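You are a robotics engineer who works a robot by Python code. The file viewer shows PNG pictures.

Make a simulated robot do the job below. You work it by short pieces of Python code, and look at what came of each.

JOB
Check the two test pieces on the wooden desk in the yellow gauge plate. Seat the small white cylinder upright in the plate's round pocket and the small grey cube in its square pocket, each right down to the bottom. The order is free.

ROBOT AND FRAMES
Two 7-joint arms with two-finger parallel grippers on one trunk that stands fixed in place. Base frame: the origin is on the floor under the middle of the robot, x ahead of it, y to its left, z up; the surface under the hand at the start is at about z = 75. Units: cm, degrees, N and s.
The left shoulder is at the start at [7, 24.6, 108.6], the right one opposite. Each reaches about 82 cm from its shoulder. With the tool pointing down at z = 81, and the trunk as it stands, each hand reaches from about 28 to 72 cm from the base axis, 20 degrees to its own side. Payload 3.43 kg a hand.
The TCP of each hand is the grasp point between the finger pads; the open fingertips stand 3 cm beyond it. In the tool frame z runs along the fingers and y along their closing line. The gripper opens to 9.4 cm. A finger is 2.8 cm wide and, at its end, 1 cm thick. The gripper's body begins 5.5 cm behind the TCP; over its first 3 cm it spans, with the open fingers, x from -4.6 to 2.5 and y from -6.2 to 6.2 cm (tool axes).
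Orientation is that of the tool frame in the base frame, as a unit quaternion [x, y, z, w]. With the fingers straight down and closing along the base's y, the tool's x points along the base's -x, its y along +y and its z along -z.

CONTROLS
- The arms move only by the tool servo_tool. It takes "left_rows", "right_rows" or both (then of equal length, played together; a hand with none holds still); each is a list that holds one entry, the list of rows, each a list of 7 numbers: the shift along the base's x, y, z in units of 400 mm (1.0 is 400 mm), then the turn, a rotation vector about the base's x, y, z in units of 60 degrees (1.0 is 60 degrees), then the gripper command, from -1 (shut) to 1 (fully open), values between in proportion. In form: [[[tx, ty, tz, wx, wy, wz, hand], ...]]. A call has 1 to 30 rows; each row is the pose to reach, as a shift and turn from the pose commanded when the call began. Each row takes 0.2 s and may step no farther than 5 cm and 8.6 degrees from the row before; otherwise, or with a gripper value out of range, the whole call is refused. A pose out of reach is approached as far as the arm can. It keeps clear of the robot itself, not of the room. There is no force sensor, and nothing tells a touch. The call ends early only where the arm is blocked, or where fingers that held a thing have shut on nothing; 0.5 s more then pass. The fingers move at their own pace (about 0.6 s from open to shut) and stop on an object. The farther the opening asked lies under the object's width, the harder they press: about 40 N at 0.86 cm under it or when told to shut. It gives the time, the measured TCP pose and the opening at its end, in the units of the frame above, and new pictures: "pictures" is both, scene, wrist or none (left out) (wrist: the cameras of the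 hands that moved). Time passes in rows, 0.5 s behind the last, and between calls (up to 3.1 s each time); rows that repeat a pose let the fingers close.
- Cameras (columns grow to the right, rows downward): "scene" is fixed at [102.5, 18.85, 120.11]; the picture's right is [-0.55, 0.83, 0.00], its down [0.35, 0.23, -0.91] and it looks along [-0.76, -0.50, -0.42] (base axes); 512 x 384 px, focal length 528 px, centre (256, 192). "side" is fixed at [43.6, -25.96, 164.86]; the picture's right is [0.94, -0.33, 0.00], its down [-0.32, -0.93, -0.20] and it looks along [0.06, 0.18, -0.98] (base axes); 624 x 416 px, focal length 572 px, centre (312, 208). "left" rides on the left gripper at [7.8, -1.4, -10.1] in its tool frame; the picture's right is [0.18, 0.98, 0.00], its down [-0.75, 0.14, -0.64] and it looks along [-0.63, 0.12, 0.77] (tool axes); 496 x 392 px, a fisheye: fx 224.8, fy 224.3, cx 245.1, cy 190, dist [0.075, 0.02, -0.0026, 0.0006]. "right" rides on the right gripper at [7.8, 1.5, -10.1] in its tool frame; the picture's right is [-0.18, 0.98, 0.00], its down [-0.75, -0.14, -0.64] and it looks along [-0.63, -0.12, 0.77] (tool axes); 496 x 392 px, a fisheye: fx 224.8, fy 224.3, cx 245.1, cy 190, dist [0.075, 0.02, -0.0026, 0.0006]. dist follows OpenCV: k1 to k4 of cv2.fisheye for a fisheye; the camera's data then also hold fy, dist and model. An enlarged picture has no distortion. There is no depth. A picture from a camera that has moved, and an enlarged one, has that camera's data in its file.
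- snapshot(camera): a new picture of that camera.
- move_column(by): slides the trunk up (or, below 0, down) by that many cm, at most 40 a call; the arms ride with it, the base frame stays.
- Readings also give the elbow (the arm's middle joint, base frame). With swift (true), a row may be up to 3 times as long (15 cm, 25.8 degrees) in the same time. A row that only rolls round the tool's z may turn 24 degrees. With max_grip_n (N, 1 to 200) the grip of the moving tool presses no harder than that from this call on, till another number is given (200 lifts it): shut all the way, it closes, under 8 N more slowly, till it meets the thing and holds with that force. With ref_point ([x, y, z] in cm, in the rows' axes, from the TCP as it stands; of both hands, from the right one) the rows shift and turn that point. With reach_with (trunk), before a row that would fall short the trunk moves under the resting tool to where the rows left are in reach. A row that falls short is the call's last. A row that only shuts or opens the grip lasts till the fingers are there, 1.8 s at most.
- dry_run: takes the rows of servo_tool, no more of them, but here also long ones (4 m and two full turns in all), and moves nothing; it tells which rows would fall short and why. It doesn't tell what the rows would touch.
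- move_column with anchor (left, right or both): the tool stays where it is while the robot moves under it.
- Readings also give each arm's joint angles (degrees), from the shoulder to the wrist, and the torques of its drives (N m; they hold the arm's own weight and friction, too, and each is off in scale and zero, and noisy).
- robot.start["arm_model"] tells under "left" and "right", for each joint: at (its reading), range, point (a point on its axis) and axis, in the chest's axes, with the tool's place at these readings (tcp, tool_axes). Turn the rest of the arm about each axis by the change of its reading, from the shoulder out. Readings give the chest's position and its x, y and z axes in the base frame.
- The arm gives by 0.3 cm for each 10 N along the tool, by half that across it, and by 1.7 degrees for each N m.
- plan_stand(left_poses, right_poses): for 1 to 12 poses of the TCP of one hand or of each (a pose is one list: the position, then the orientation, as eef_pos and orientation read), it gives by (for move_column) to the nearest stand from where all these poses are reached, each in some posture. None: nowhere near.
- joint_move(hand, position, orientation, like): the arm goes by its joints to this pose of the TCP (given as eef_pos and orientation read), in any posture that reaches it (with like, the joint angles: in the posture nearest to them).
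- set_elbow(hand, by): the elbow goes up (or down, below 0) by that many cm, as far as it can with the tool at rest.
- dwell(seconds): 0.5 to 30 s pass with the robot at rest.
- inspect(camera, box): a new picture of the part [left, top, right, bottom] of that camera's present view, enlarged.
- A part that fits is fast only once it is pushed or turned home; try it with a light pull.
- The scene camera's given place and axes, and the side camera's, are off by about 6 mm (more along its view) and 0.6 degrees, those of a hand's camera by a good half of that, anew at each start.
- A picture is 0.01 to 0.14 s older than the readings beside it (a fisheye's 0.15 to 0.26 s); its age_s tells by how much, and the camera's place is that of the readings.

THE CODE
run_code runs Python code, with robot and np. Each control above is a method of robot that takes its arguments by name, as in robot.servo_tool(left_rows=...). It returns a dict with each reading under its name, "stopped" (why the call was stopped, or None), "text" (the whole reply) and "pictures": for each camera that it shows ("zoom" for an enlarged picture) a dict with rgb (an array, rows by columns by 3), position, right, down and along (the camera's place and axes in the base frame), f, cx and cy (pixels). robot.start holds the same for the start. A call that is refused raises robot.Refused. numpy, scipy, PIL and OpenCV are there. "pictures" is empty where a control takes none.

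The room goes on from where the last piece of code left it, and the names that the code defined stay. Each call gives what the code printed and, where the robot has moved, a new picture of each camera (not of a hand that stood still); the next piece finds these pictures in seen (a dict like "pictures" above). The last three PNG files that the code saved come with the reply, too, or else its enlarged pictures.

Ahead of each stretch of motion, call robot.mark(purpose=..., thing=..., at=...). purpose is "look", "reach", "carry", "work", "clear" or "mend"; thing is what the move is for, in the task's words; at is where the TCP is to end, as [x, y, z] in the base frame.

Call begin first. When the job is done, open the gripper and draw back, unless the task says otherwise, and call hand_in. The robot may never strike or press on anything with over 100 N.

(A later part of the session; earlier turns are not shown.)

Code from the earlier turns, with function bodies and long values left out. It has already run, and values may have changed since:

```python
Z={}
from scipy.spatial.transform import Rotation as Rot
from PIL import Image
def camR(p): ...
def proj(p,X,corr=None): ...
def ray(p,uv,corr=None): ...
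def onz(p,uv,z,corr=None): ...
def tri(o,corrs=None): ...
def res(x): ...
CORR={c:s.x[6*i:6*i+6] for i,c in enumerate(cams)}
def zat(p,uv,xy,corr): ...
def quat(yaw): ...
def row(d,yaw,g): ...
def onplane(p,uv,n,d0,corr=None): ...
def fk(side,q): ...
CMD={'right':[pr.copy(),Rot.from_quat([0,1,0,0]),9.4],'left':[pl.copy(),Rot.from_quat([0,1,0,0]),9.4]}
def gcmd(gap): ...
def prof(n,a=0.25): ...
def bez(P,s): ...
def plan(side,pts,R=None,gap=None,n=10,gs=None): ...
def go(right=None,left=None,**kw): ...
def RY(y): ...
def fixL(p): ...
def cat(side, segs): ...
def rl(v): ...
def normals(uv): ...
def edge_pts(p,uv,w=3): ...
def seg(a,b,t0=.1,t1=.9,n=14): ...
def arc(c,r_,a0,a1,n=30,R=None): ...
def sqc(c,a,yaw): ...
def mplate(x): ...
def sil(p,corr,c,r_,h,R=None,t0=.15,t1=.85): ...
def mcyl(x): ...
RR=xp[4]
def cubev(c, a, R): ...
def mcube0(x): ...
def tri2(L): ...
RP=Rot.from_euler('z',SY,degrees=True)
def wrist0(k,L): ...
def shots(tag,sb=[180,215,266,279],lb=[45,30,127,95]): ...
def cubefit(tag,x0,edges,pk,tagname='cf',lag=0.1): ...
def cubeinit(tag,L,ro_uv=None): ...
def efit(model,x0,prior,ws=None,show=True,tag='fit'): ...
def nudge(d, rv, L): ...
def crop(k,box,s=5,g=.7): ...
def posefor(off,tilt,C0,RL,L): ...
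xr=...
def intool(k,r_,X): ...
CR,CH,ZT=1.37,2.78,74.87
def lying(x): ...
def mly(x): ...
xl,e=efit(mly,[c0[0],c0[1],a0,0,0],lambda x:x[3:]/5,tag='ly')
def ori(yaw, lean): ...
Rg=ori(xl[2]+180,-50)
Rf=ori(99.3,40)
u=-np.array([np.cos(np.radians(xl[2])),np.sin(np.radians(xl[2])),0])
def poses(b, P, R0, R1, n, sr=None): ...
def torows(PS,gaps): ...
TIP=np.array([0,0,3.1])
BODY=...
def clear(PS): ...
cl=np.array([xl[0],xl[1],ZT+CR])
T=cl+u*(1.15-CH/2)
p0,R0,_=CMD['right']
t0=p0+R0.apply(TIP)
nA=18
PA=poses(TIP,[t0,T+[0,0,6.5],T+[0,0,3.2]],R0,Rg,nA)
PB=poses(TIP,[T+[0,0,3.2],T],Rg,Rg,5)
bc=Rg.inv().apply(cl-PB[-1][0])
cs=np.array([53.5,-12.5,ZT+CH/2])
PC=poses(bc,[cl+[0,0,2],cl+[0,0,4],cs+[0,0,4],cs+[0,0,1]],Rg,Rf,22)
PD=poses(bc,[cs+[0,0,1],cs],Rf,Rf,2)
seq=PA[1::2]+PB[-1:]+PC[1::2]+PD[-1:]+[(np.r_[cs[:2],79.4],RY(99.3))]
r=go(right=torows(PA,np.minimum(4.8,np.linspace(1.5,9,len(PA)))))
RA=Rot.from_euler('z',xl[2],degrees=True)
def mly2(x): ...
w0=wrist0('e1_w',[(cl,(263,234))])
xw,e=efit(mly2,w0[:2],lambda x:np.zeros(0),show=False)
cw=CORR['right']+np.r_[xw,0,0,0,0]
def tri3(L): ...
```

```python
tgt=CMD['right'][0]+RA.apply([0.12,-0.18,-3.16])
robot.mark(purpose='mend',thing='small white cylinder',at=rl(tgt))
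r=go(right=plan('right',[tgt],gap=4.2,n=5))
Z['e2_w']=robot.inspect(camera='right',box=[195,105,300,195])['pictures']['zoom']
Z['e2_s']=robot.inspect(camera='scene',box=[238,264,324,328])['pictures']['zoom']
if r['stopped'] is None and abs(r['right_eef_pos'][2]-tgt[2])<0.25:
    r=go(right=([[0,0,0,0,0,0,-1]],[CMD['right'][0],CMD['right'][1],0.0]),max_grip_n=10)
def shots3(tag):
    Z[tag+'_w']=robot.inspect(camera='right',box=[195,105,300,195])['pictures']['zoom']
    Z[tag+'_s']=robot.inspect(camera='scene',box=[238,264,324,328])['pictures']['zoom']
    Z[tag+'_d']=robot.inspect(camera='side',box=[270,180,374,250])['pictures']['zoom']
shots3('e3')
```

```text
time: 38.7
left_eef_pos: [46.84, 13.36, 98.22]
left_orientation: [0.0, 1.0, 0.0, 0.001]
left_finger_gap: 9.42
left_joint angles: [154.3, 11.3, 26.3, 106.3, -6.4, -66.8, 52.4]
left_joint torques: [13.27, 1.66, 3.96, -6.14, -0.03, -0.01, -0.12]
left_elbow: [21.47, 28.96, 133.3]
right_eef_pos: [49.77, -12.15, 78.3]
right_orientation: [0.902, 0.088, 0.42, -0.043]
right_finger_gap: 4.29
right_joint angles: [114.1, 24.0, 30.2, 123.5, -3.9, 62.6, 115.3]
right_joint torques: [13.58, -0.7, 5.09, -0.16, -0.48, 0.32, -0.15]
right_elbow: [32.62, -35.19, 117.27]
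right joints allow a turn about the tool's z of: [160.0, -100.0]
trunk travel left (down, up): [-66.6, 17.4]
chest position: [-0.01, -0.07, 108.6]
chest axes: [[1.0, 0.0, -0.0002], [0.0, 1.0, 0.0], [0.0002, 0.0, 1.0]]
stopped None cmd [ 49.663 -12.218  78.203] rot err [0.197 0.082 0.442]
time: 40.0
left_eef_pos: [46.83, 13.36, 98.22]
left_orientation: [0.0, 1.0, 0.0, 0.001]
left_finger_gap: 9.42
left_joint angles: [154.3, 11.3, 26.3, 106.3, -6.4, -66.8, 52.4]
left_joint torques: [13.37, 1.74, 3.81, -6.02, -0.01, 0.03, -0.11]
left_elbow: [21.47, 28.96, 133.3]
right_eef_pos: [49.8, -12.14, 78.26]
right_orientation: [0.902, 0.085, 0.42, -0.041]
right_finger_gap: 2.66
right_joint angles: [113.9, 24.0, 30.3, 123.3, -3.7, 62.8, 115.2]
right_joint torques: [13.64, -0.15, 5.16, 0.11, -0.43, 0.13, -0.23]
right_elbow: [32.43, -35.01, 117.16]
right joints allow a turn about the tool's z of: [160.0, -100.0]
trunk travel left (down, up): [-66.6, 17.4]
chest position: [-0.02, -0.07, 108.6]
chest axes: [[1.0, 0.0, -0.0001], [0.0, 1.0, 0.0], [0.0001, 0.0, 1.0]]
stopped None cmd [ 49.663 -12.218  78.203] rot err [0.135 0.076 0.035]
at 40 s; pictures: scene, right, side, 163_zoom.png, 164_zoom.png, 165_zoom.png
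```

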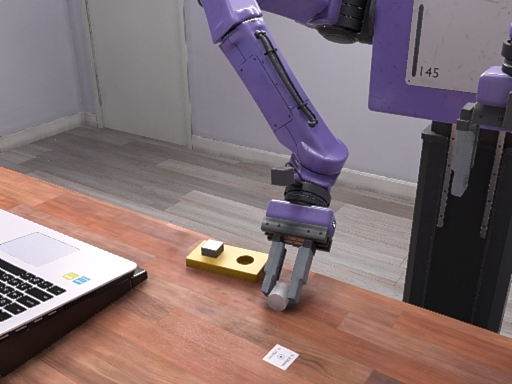

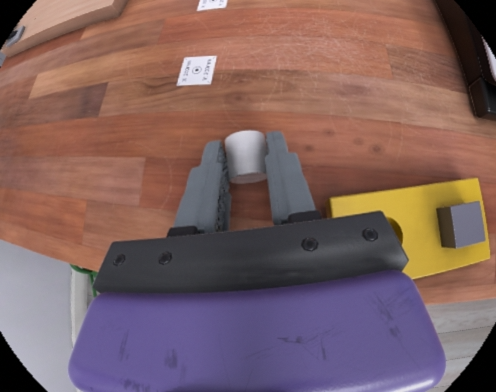

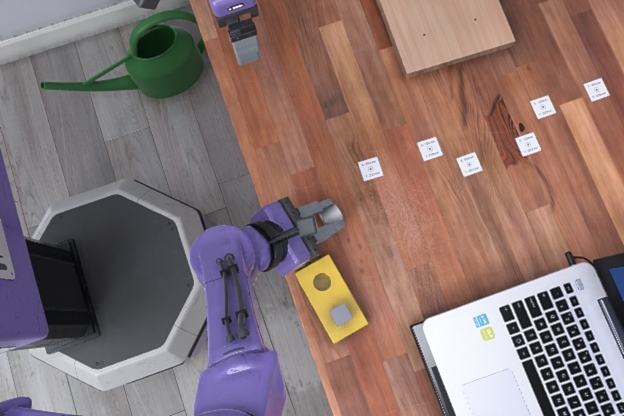

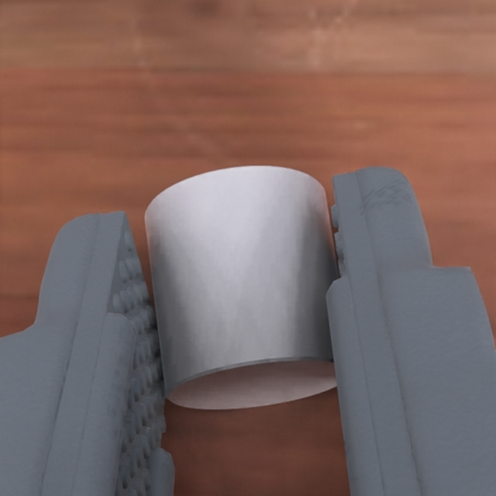

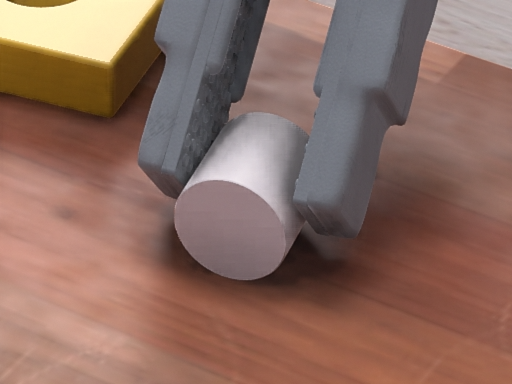

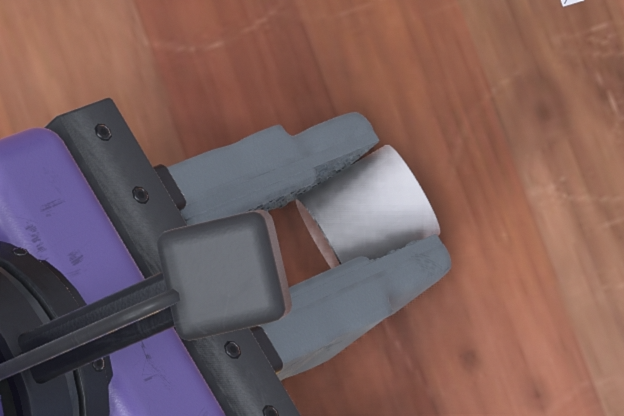

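```python
PG=CMD['right'][0].copy()
tgt=PG+[0,0,1.2]
robot.mark(purpose='mend',thing='small white cylinder',at=rl(tgt))
r=go(right=plan('right',[tgt],n=4))
shots3('e4')
def cmp(a,b):
    A=Z[a]['rgb'].astype(float).mean(2);B=Z[b]['rgb'].astype(float).mean(2)
    Image.fromarray(np.hstack([Z[a]['rgb'],Z[b]['rgb'],np.dstack([A,B,B]).astype(np.uint8)])).save('a.png')
cmp('e3_w','e4_w'); Image.fromarray(Z['e4_s']['rgb']).save('b.png')
```

```text
time: 41.2
left_eef_pos: [46.83, 13.36, 98.22]
left_orientation: [0.0, 1.0, 0.0, 0.001]
left_finger_gap: 9.42
left_joint angles: [154.3, 11.3, 26.3, 106.3, -6.4, -66.8, 52.4]
left_joint torques: [13.44, 1.52, 3.73, -6.21, -0.03, 0.02, -0.13]
left_elbow: [21.47, 28.96, 133.3]
right_eef_pos: [49.64, -12.3, 79.27]
right_orientation: [0.902, 0.087, 0.42, -0.042]
right_finger_gap: 2.66
right_joint angles: [116.0, 24.8, 30.4, 124.7, -2.1, 62.2, 114.4]
right_joint torques: [14.28, -0.06, 5.7, 0.2, -0.29, 0.19, -0.24]
right_elbow: [32.55, -35.58, 117.55]
right joints allow a turn about the tool's z of: [160.0, -100.0]
trunk travel left (down, up): [-66.6, 17.4]
chest position: [-0.02, -0.07, 108.6]
chest axes: [[1.0, 0.0, -0.0001], [0.0, 1.0, 0.0], [0.0001, 0.0, 1.0]]
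stopped None cmd [ 49.663 -12.218  79.403] rot err [0.142 0.077 0.291]
at 41 s; pictures: scene, right, side, a.png, b.png
```

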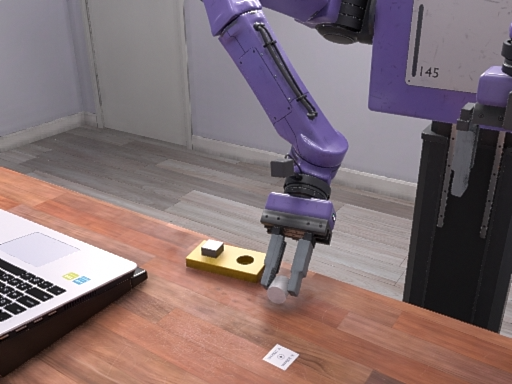

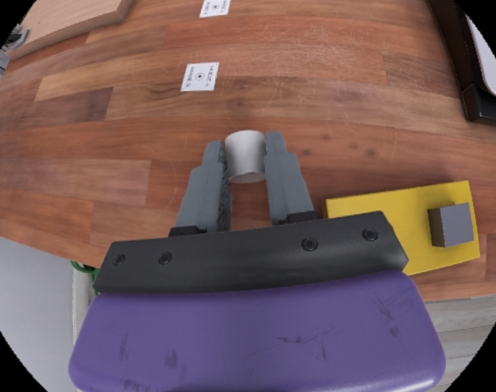

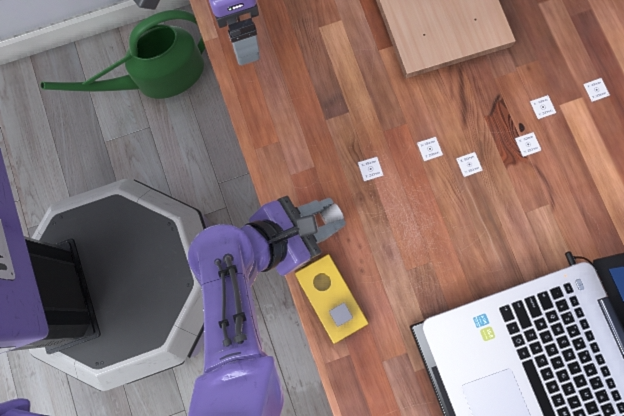

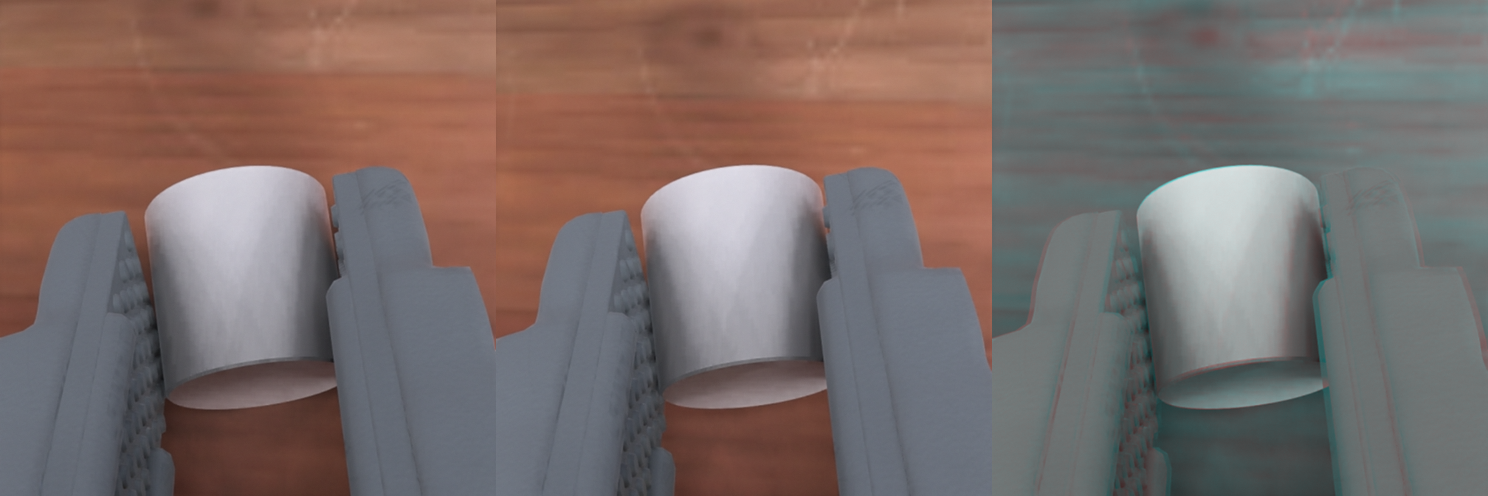

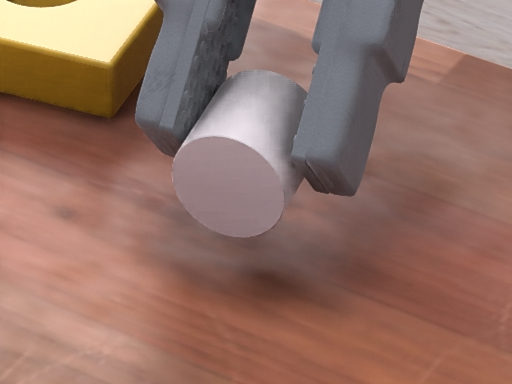

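```python
bc=Rg.inv().apply(cl-PG); cs=np.array([53.5,-12.0,ZT+CH/2])
PC=poses(bc,[cl+[0,0,1.2],cl+[0.5,0,2.0],cs+[0,0,2.0],cs+[0,0,0.6]],Rg,Rf,21)
print(clear(PC))
pl_=torows(PC,0); d=robot.dry_run(right_rows=[pl_[0]]); print(d['text'])
if 'every row' in d['text']:
    robot.mark(purpose='mend',thing='small white cylinder',at=rl(PC[-1][0]))
    r=go(right=pl_)
    Z['e5_w']=robot.inspect(camera='right',box=[195,105,300,195])['pictures']['zoom']
    Z['e5_s']=robot.inspect(camera='scene',box=[222,264,308,328])['pictures']['zoom']
    Z['e5_l']=robot.inspect(camera='left',box=[54,88,114,138])['pictures']['zoom']
    cmp('e4_w','e5_w'); Image.fromarray(Z['e5_s']['rgb']).save('b.png'); Image.fromarray(Z['e5_l']['rgb']).save('c.png')
```

```text
{'tip': np.float64(0.72), 'body': np.float64(6.18), 'box': np.float64(3.92), 'cam': np.float64(6.0)}
every row is in reach
time: 45.7
left_eef_pos: [46.83, 13.35, 98.22]
left_orientation: [0.0, 1.0, 0.0, 0.001]
left_finger_gap: 9.42
left_joint angles: [154.3, 11.3, 26.3, 106.3, -6.4, -66.8, 52.4]
left_joint torques: [13.5, 1.44, 3.86, -6.24, -0.01, 0.02, -0.12]
left_elbow: [21.47, 28.96, 133.3]
right_eef_pos: [53.54, -14.0, 78.92]
right_orientation: [0.716, -0.608, -0.261, -0.223]
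right_finger_gap: 2.66
right_joint angles: [92.5, 42.4, 61.0, 82.5, 125.9, 60.2, 76.7]
right_joint torques: [16.69, -1.0, 8.67, -0.6, 0.63, 0.15, -0.22]
right_elbow: [29.96, -42.57, 108.37]
right joints allow a turn about the tool's z of: [110.0, -250.0]
trunk travel left (down, up): [-66.6, 17.4]
chest position: [-0.01, -0.08, 108.57]
chest axes: [[1.0, 0.0, -0.0002], [0.0, 1.0, 0.0001], [0.0002, -0.0001, 1.0]]
stopped None cmd [ 53.64  -13.966  78.875] rot err [ 0.168 -0.086 -0.014]
at 46 s; pictures: scene, right, side, a.png, b.png, c.png
```

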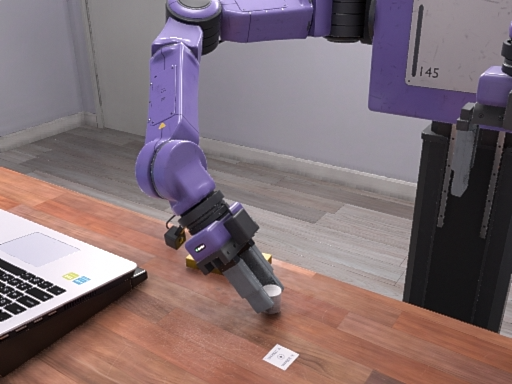

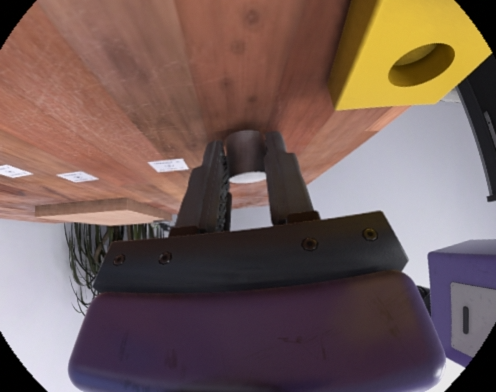

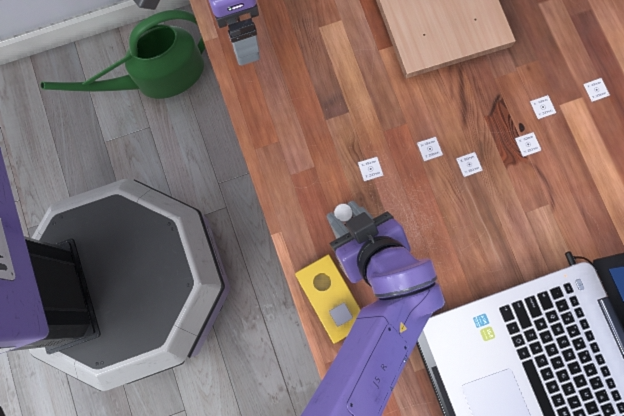

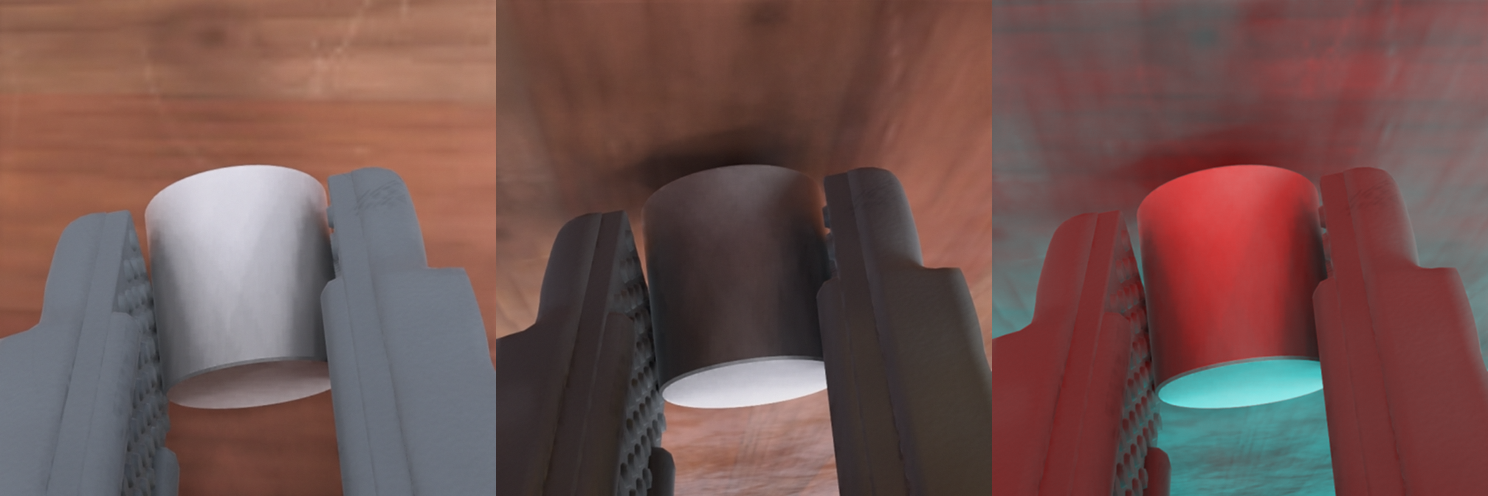

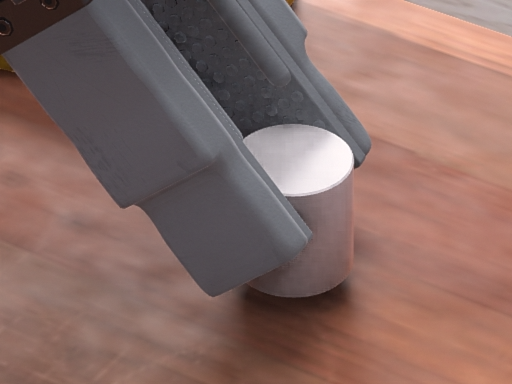

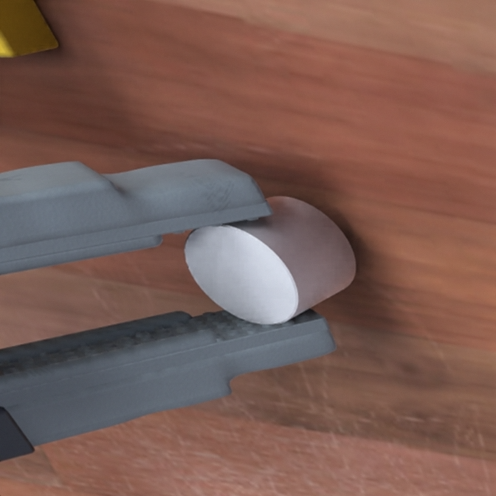

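```python
Z['e5_d']=robot.inspect(camera='side',box=[290,180,394,250])['pictures']['zoom']
def mup(x):
    R=Rot.from_rotvec(np.radians(RP.apply([x[3],x[4],0]))); c=x[:3]; out=[]
    k,co='e5_s',CORR['scene']; L,a=sil(Z[k],co,c,CR,CH,R)
    out+=[(k,proj(Z[k],X,co)) for X in [L[1],arc(c+R.apply([0,0,CH-.015]),CR-.015,a+100,a+250,R=R),arc(c+R.apply([0,0,.015]),CR-.015,a-50,a+60,R=R)]]
    k,co='e5_d',CORR['side']; L,a=sil(Z[k],co,c,CR,CH,R)
    out+=[(k,proj(Z[k],arc(c+R.apply([0,0,CH-.015]),CR-.015,a+90,a+270,R=R),co))]
    k,co='e5_l',CORR['left']; L,a=sil(Z[k],co,c,CR,CH,R,.1,.4)
    out+=[(k,proj(Z[k],X,co)+x[5:7]) for X in [arc(c+R.apply([0,0,CH-.015]),CR-.015,a+150,a+250,R=R),arc(c+R.apply([0,0,.015]),CR-.015,a-70,a+70,R=R)]]
    return out
top=tri3([('e5_s',CORR['scene'],(297,160)),('e5_l',CORR['left'],(242+3,272+5))]); print(top)
WS=(6,4,2)
xu,e=efit(mup,np.r_[top-[0,0,CH],0,0,-3,-5],lambda x:np.r_[x[3:5]/3,(x[5:7]-[-3,-5])/2],tag='up'); print(xu,e)
print('planned bottom',cs+[0,0,0.6-CH/2])
p1=np.array(r['right_eef_pos']); R1=Rot.from_quat(r['right_orientation'])
print('finger corner above cylinder bottom',RP.inv().apply(p1+R1.apply([1.38,0,3.1])-xu[:3]))
nx=RP.apply([1,0,0])
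for uv,dd in [((213,297),1.5),((213,297),2.0),((312,238),1.45)]: print(RP.inv().apply(onplane(Z['e5_s'],uv,nx,nx@xu[:3]+dd,CORR['scene'])-xu[:3]))
```

```text
[ 53.254 -11.997  78.093]
e5_s mean 0.84 sd 0.75 | e5_s mean -0.38 sd 0.48 | e5_s mean -0.43 sd 0.12 | e5_d mean 0.03 sd 0.31 | e5_l mean -0.24 sd 0.39 | e5_l mean -0.31 sd 0.17 | 
[ 53.362 -12.003  75.373   0.434   0.014  -3.449  -4.892] [0.018 0.013 0.008 0.306 0.435 0.329 0.488]
planned bottom [ 53.5  -12.    75.47]
finger corner above cylinder bottom [-0.14  -1.055  0.288]
[ 1.5   -1.346 -0.377]
[ 2.    -1.119  0.052]
[1.45  1.045 1.932]
at 46 s; pictures: up.png
```

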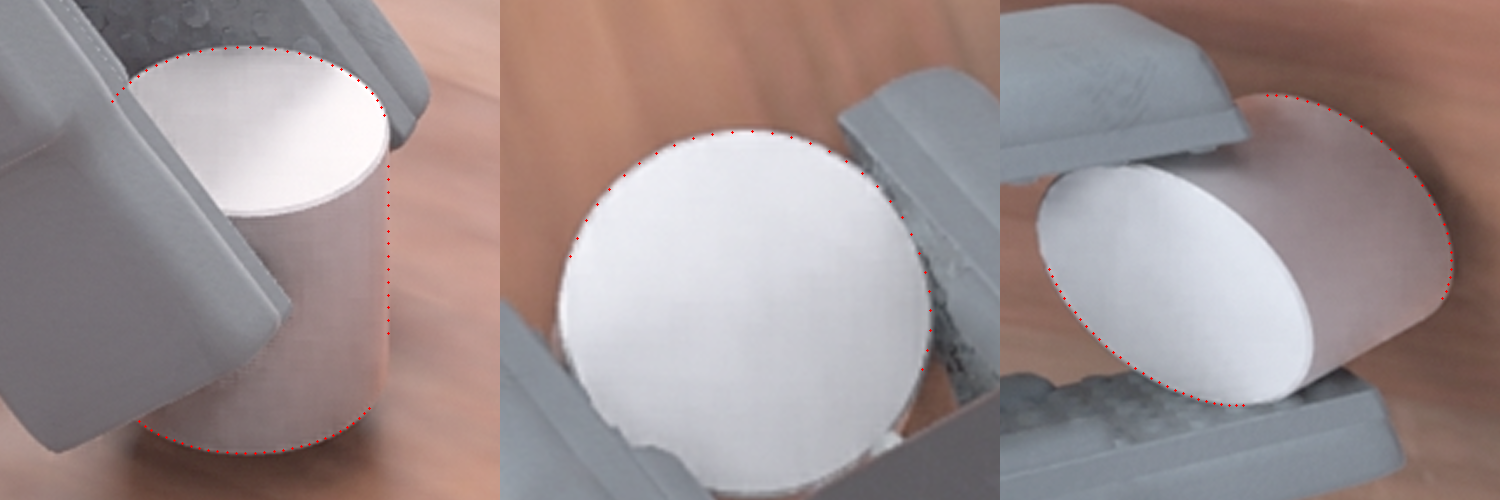

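```python
bb=Rf.inv().apply(xu[:3]-CMD['right'][0]); RO2=np.array([xr[0],xr[1],76.47])
def Rt(t): return Rot.from_rotvec(np.radians(RP.apply([-t,0,0])))*Rf
tb=RO2+RP.apply([0,-0.35,0.55])
PE=poses(bb,[xu[:3],xu[:3]+[0,0,4],tb+[0,0,2.5],tb],Rf,Rt(10),13)
print(np.array([RP.inv().apply(p+R.apply(bb)-RO2) for p,R in PE]))
pl_=torows(PE,0); d=robot.dry_run(right_rows=[pl_[0]]); print(d['text'])
if 'every row' in d['text']:
    robot.mark(purpose='carry',thing='small white cylinder',at=rl(PE[-1][0]))
    r=go(right=pl_)
    r=robot.dwell(seconds=0.5); print(r['time'],r['right_eef_pos'],r['right_orientation'])
    def shots2(tag):
        Z[tag+'_d']=robot.inspect(camera='side',box=[270,246,374,316])['pictures']['zoom']
        Z[tag+'_w']=robot.inspect(camera='right',box=[195,105,300,195])['pictures']['zoom']
        Z[tag+'_s']=robot.inspect(camera='scene',box=[195,222,281,286])['pictures']['zoom']
        Z[tag+'_l']=robot.inspect(camera='left',box=[8,48,66,96])['pictures']['zoom']
        def pad(a): return np.pad(a,((0,496-a.shape[0]),(0,624-a.shape[1]),(0,0)))
        Image.fromarray(np.vstack([np.hstack([pad(Z[tag+'_'+v]['rgb']) for v in vv]) for vv in ('ws','ld')])).save('all.png')
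    shots2('j2')
```

```text
[[ 7.845  7.561 -0.888]
 [ 7.733  7.449 -0.284]
 [ 7.3    7.012  0.55 ]
 [ 6.509  6.214  1.281]
 [ 5.613  5.311  1.75 ]
 [ 4.679  4.369  2.037]
 [ 3.729  3.41   2.184]
 [ 2.773  2.446  2.203]
 [ 1.821  1.486  2.081]
 [ 0.901  0.559  1.768]
 [ 0.259 -0.089  1.271]
 [ 0.019 -0.331  0.757]
 [-0.    -0.35   0.55 ]]
every row is in reach
time: 48.6
left_eef_pos: [46.83, 13.35, 98.22]
left_orientation: [0.0, 1.0, 0.0, 0.001]
left_finger_gap: 9.42
left_joint angles: [154.3, 11.3, 26.3, 106.3, -6.4, -66.8, 52.4]
left_joint torques: [13.48, 1.29, 3.95, -6.22, -0.04, 0.03, -0.14]
left_elbow: [21.47, 28.96, 133.3]
right_eef_pos: [47.01, -22.48, 80.89]
right_orientation: [0.735, -0.626, -0.198, -0.168]
right_finger_gap: 2.66
right_joint angles: [108.1, 59.7, 49.3, 102.9, 110.2, 61.7, 85.5]
right_joint torques: [14.2, -3.29, 8.2, -0.44, 0.35, 0.11, -0.13]
right_elbow: [23.37, -48.33, 111.59]
right joints allow a turn about the tool's z of: [90.0, -260.0]
trunk travel left (down, up): [-66.6, 17.4]
chest position: [-0.01, -0.08, 108.57]
chest axes: [[1.0, 0.0, -0.0002], [0.0, 1.0, 0.0001], [0.0002, -0.0001, 1.0]]
stopped None cmd [ 47.062 -22.416  80.813] rot err [ 0.099  0.065 -0.127]
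49.1 [47.03, -22.48, 80.9] [0.736, -0.626, -0.198, -0.167]
at 49 s; pictures: scene, right, side, all.png
```

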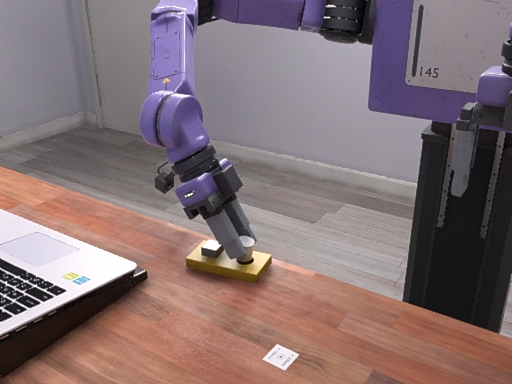

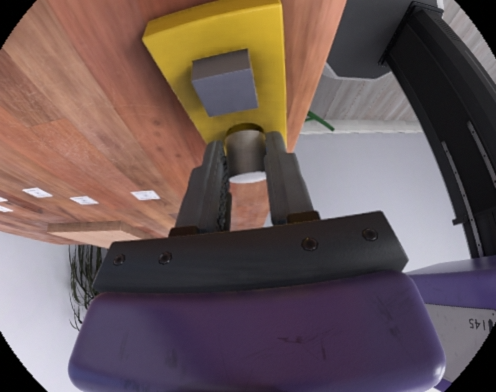

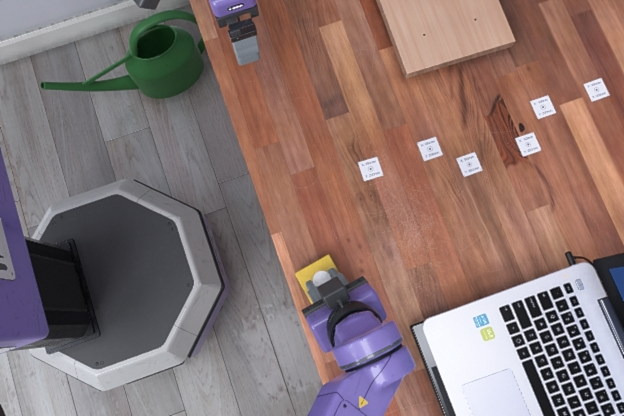

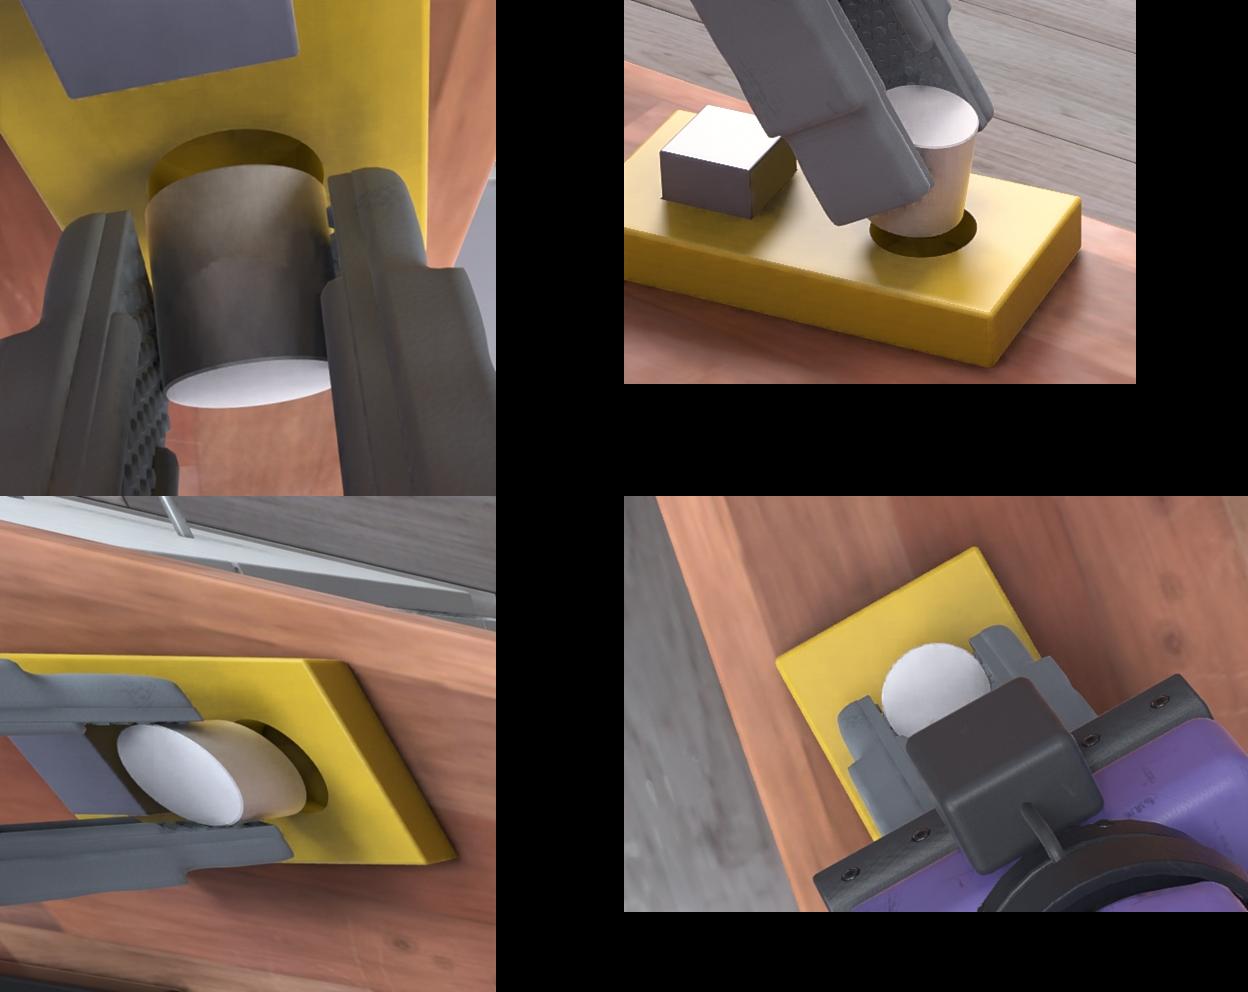

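```python
def cylfit(tag,x0,tilt,arcs,tagname='cy'):
    def model(x):
        R=Rot.from_rotvec(np.radians(RP.apply([x[3],x[4],0]))); P=RO2+np.r_[x[5:7],0]; c=P+RP.apply(x[:3]); out=[]
        for v,A in arcs.items():
            k=tag+'_'+v; co={'s':CORR['scene'],'l':CORR['left'],'d':CORR['side'],'w':CORR['right']+np.r_[x[9:12],0,0,0]}[v]; off=x[7:9] if v=='l' else 0
            L,a=sil(Z[k],co,c,CR,CH,R,.2,.85)
            for kind,*q in A:
                X={'top':lambda:arc(c+R.apply([0,0,CH-.015]),CR-.015,a+q[0],a+q[1],20,R),'bot':lambda:arc(c+R.apply([0,0,.015]),CR-.015,a+q[0],a+q[1],20,R),'rim':lambda:arc(P,RR,a+q[0],a+q[1],20),'sil':lambda:L[q[0]]}[kind]()
                out.append((k,proj(Z[k],X,co)+off))
        return out
    return efit(model,x0,lambda x:np.r_[(x[3:5]-tilt)/.7,x[5:7]/.3,(x[7:9]-x0[7:9])/5,x[9:12]/.3],tag=tagname)
arcs={'s':[('top',110,260),('bot',-50,60),('rim',-80,90),('sil',1)],'l':[('top',150,250),('bot',-60,60),('rim',-70,70)],'d':[('top',100,260)],'w':[('bot',-60,60),('rim',-70,70),('top',130,230)]}
w0=wrist0('j2_w',[(RO2+RP.apply([0,-RR,0]),(228,130))])
WS=(7,4,3,2)
xy,e=cylfit('j2',np.r_[0,-.38,.58,-9.6,0,0,0,-3,-4,w0[:3]],[-9.6,0],arcs); print(xy,e,sep='\n')
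```

```text
j2_s mean -0.47 sd 0.63 | j2_s mean -0.35 sd 0.17 | j2_s mean 0.08 sd 0.31 | j2_s mean 0.64 sd 0.52 | j2_l mean -0.48 sd 0.40 | j2_l mean -0.38 sd 0.14 | j2_l mean -0.06 sd 0.15 | j2_d mean -0.45 sd 0.55 | j2_w mean -0.15 sd 0.15 | j2_w mean 0.18 sd 0.21 | j2_w mean -0.04 sd 0.08 | 
[-0.002 -0.354  0.6   -9.325  0.142 -0.005  0.01  -3.873 -4.706 -0.35  -0.067  0.127]
[0.008 0.009 0.004 0.257 0.23  0.007 0.006 0.275 0.298 0.007 0.009 0.024]
at 49 s; pictures: cy.png
```

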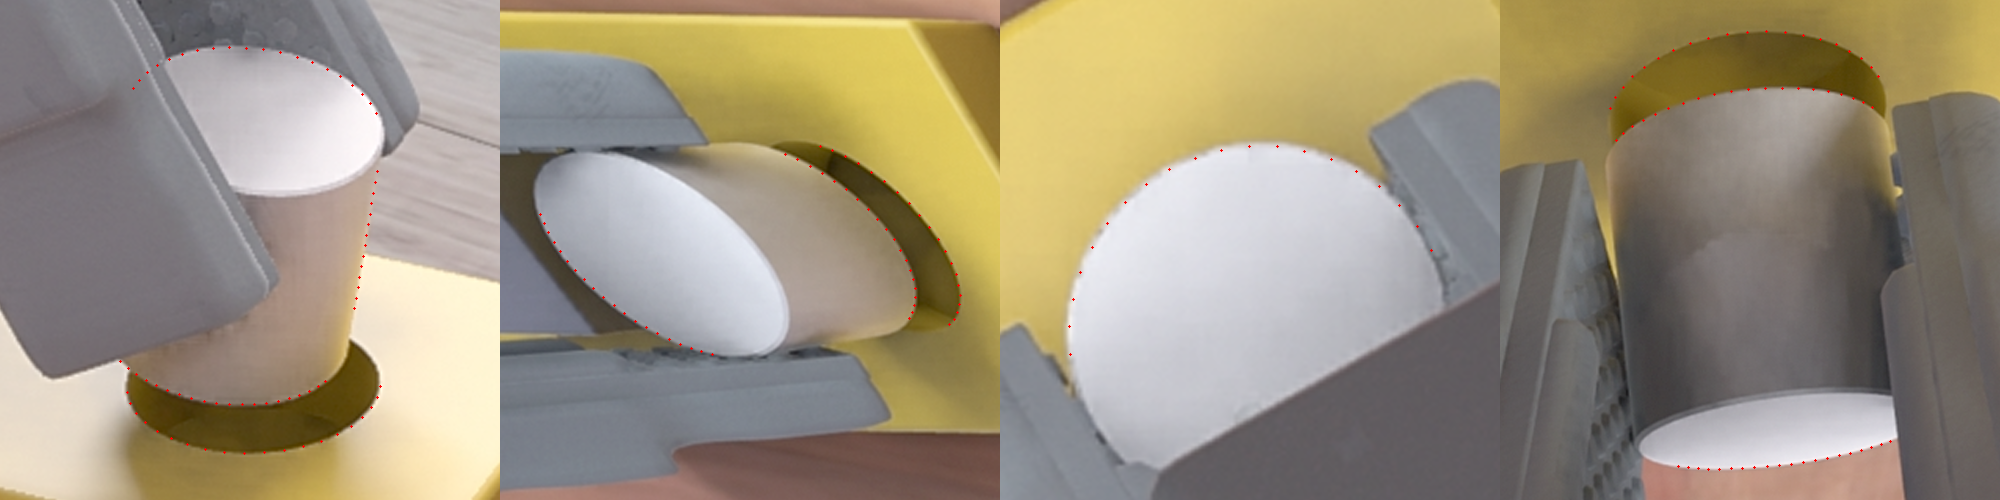

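```python
def bnow(): return CMD['right'][0]+CMD['right'][1].apply(bb)
B0=bnow()-RP.apply(xy[:3])   # commanded base point that matches the pocket's centre at rim height
def bp(o): return B0+RP.apply(o)
PF=poses(bb,[bnow(),bp([0,-.33,.05]),bp([0,-.3,.07]),bp([0,0.08,.05])],Rt(10),Rt(10),8)
robot.mark(purpose='work',thing='small white cylinder',at=rl(PF[-1][0]))
r=go(right=torows(PF,0))
shots2('j3')
```

```text
time: 50.7
left_eef_pos: [46.83, 13.36, 98.22]
left_orientation: [0.0, 1.0, 0.0, 0.001]
left_finger_gap: 9.42
left_joint angles: [154.3, 11.3, 26.3, 106.3, -6.4, -66.8, 52.4]
left_joint torques: [13.33, 1.79, 3.86, -6.15, -0.01, -0.02, -0.13]
left_elbow: [21.47, 28.96, 133.3]
right_eef_pos: [46.93, -22.08, 80.25]
right_orientation: [0.736, -0.626, -0.198, -0.167]
right_finger_gap: 2.66
right_joint angles: [107.2, 59.0, 49.4, 102.9, 110.3, 60.5, 86.2]
right_joint torques: [13.48, -3.23, 8.43, 0.21, 0.46, -0.07, -0.14]
right_elbow: [23.41, -48.1, 111.71]
right joints allow a turn about the tool's z of: [90.0, -260.0]
trunk travel left (down, up): [-66.6, 17.4]
chest position: [-0.01, -0.08, 108.57]
chest axes: [[1.0, 0.0, -0.0002], [0.0, 1.0, 0.0001], [0.0002, -0.0001, 1.0]]
stopped None cmd [ 46.994 -21.988  80.263] rot err [-0.005  0.114 -0.033]
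at 51 s; pictures: scene, right, side, all.png
```

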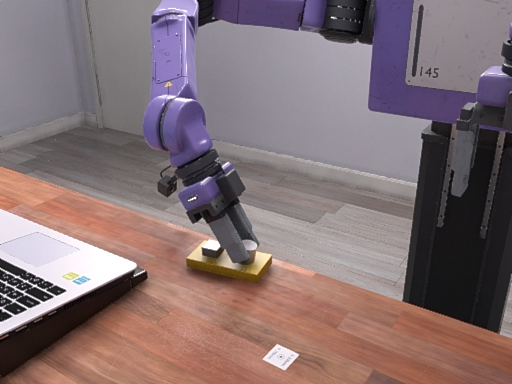

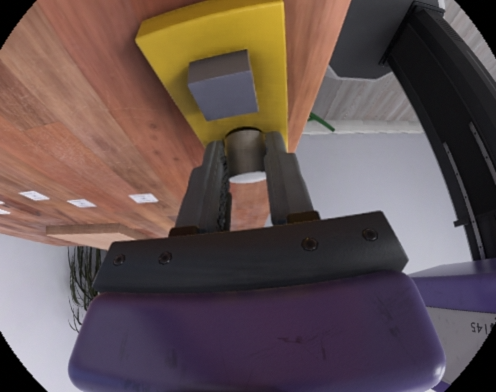

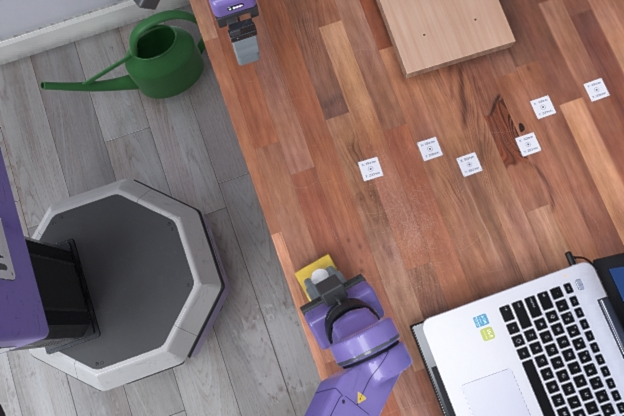

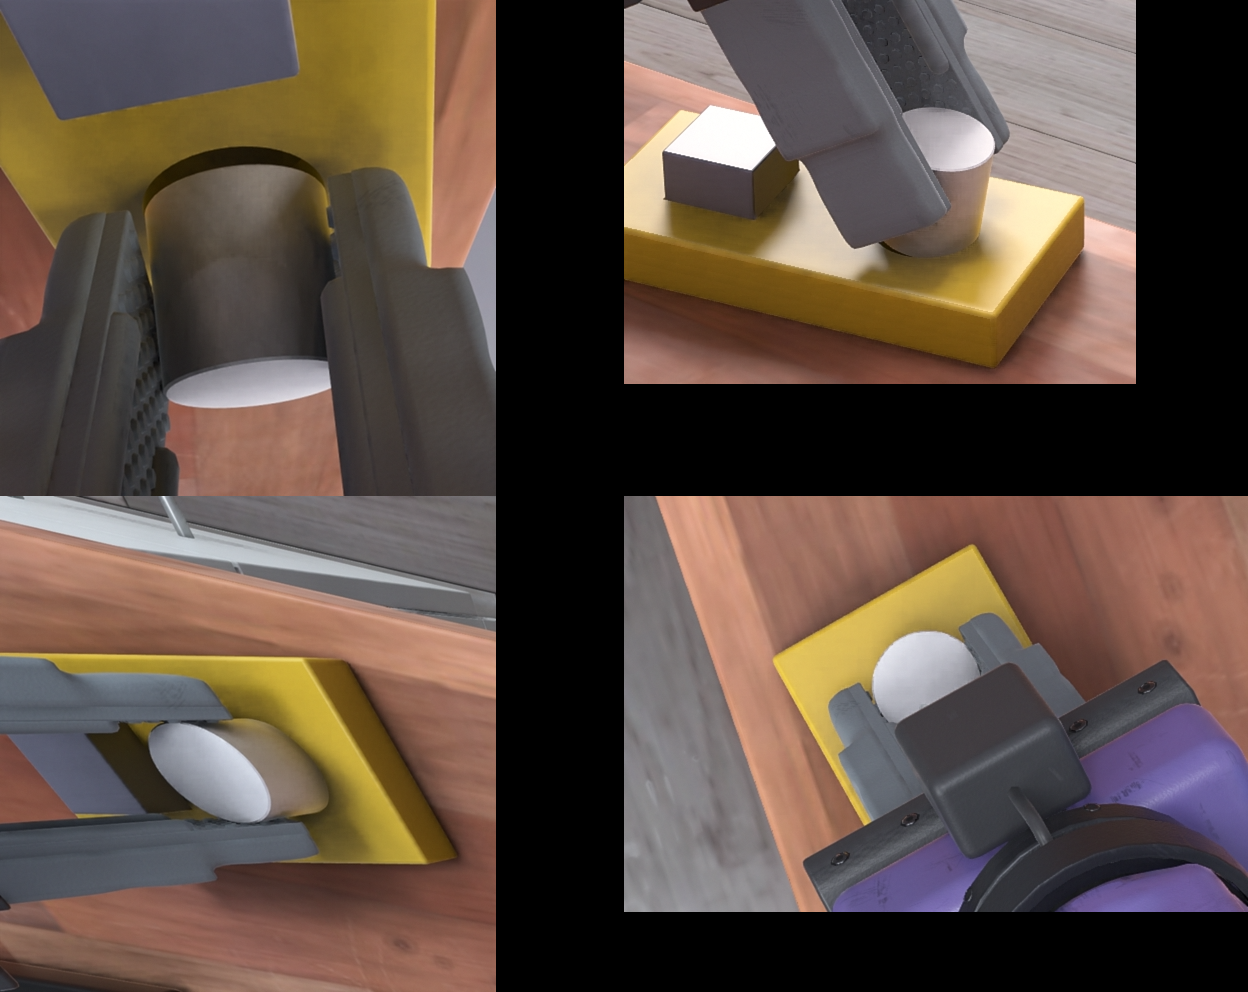

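```python
PH=poses(bb,[bnow(),bp([0,.13,-.13]),bp([0,0.15,-.19])],Rt(10),Rt(0.8),8)
robot.mark(purpose='work',thing='small white cylinder',at=rl(PH[-1][0]))
r=go(right=torows(PH,0))
shots2('j4')
```

```text
time: 52.6
left_eef_pos: [46.83, 13.35, 98.22]
left_orientation: [0.0, 1.0, 0.0, 0.001]
left_finger_gap: 9.42
left_joint angles: [154.3, 11.3, 26.3, 106.3, -6.4, -66.8, 52.4]
left_joint torques: [13.16, 1.51, 3.87, -6.23, -0.01, -0.03, -0.15]
left_elbow: [21.47, 28.96, 133.3]
right_eef_pos: [46.91, -22.52, 79.72]
right_orientation: [0.718, -0.61, -0.254, -0.218]
right_finger_gap: 2.66
right_joint angles: [101.1, 61.7, 53.3, 98.8, 119.9, 61.9, 74.1]
right_joint torques: [12.9, -1.55, 8.34, -0.18, 0.55, 0.09, -0.23]
right_elbow: [22.68, -48.79, 109.63]
right joints allow a turn about the tool's z of: [120.0, -250.0]
trunk travel left (down, up): [-66.6, 17.4]
chest position: [-0.02, -0.08, 108.57]
chest axes: [[1.0, 0.0, -0.0001], [0.0, 1.0, 0.0001], [0.0001, -0.0001, 1.0]]
stopped None cmd [ 47.078 -22.5    79.759] rot err [-0.052 -0.193 -0.066]
at 53 s; pictures: scene, right, side, all.png
```

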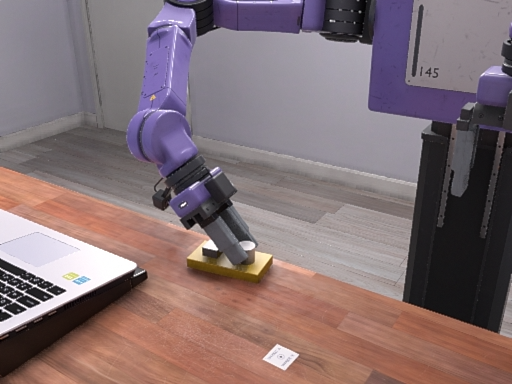

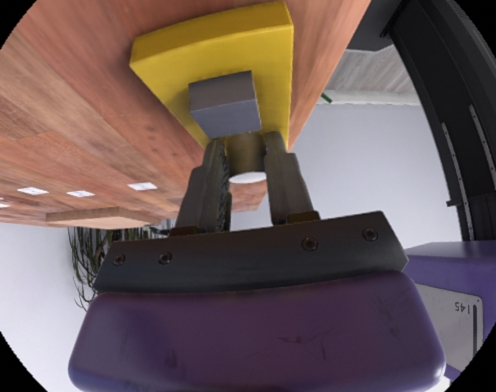

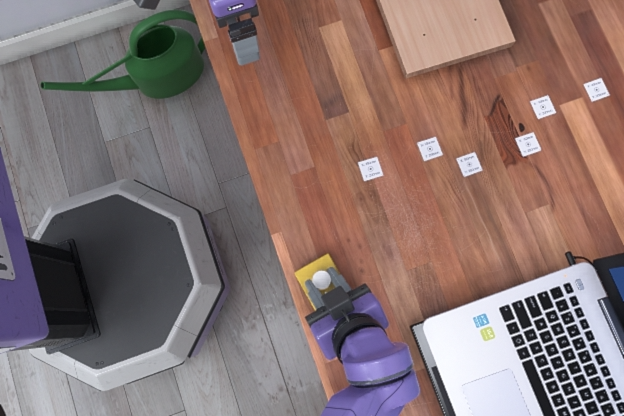

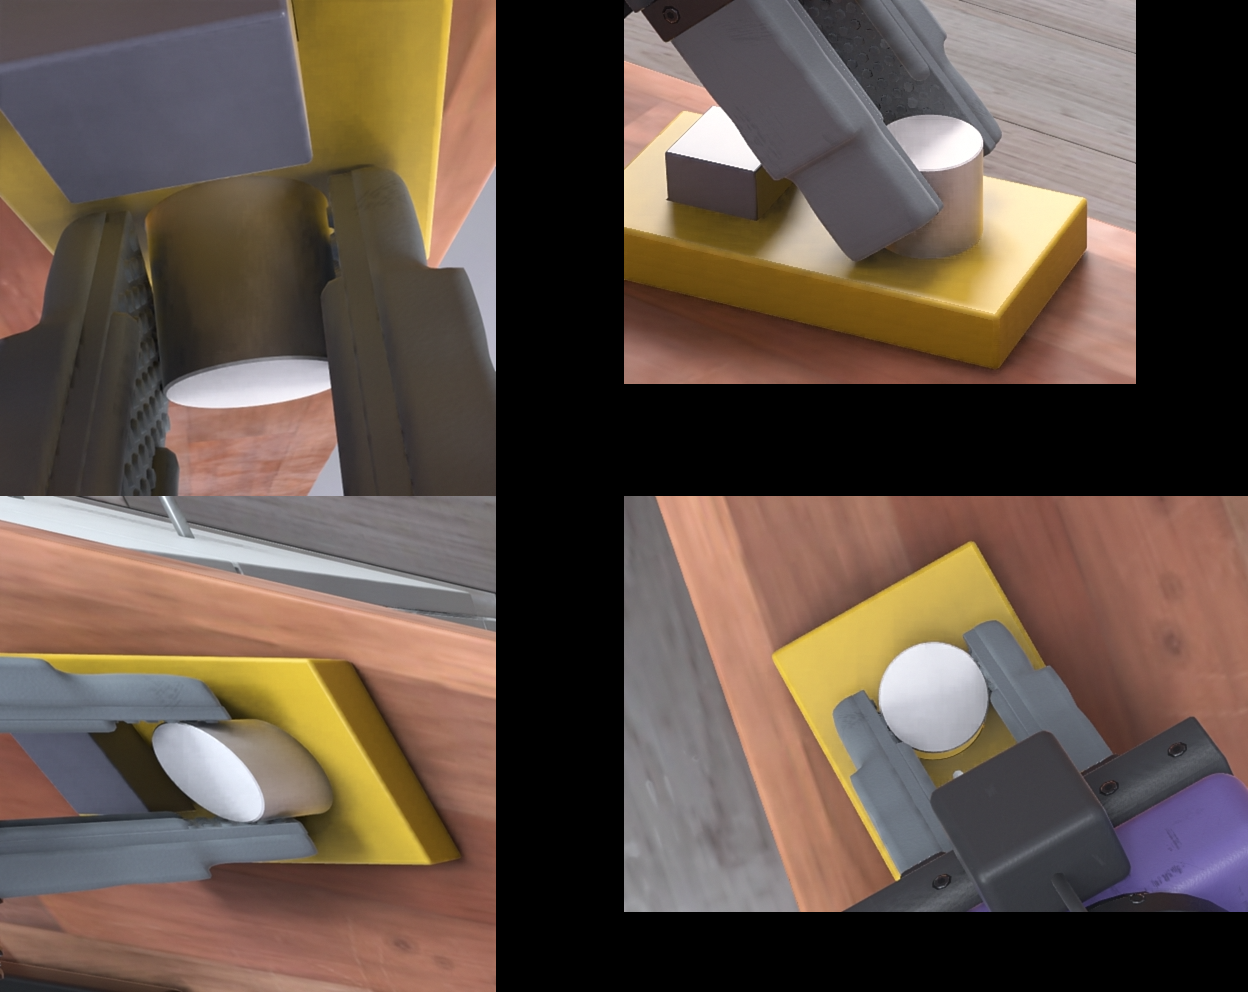

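```python
robot.mark(purpose='clear',thing='small white cylinder',at=rl(CMD['right'][0]))
r=go(right=([[0,0,0,0,0,0,gcmd(4.2)]],[CMD['right'][0],CMD['right'][1],4.2]))
shots2('j5')
```

```text
time: 53.2
left_eef_pos: [46.83, 13.35, 98.22]
left_orientation: [0.0, 1.0, 0.0, 0.001]
left_finger_gap: 9.42
left_joint angles: [154.3, 11.3, 26.3, 106.3, -6.4, -66.8, 52.4]
left_joint torques: [13.43, 1.78, 3.92, -6.15, -0.01, 0.0, -0.12]
left_elbow: [21.47, 28.96, 133.3]
right_eef_pos: [46.93, -22.53, 79.72]
right_orientation: [0.718, -0.61, -0.254, -0.218]
right_finger_gap: 4.17
right_joint angles: [101.0, 61.7, 53.3, 98.8, 119.9, 61.9, 74.0]
right_joint torques: [13.25, -2.29, 8.02, 0.13, 0.48, 0.15, -0.21]
right_elbow: [22.68, -48.79, 109.63]
right joints allow a turn about the tool's z of: [120.0, -250.0]
trunk travel left (down, up): [-66.6, 17.4]
chest position: [-0.02, -0.08, 108.57]
chest axes: [[1.0, 0.0, -0.0001], [0.0, 1.0, 0.0001], [0.0001, -0.0001, 1.0]]
stopped None cmd [ 47.078 -22.5    79.759] rot err [-0.052 -0.193 -0.066]
at 53 s; pictures: scene, right, side, all.png
```

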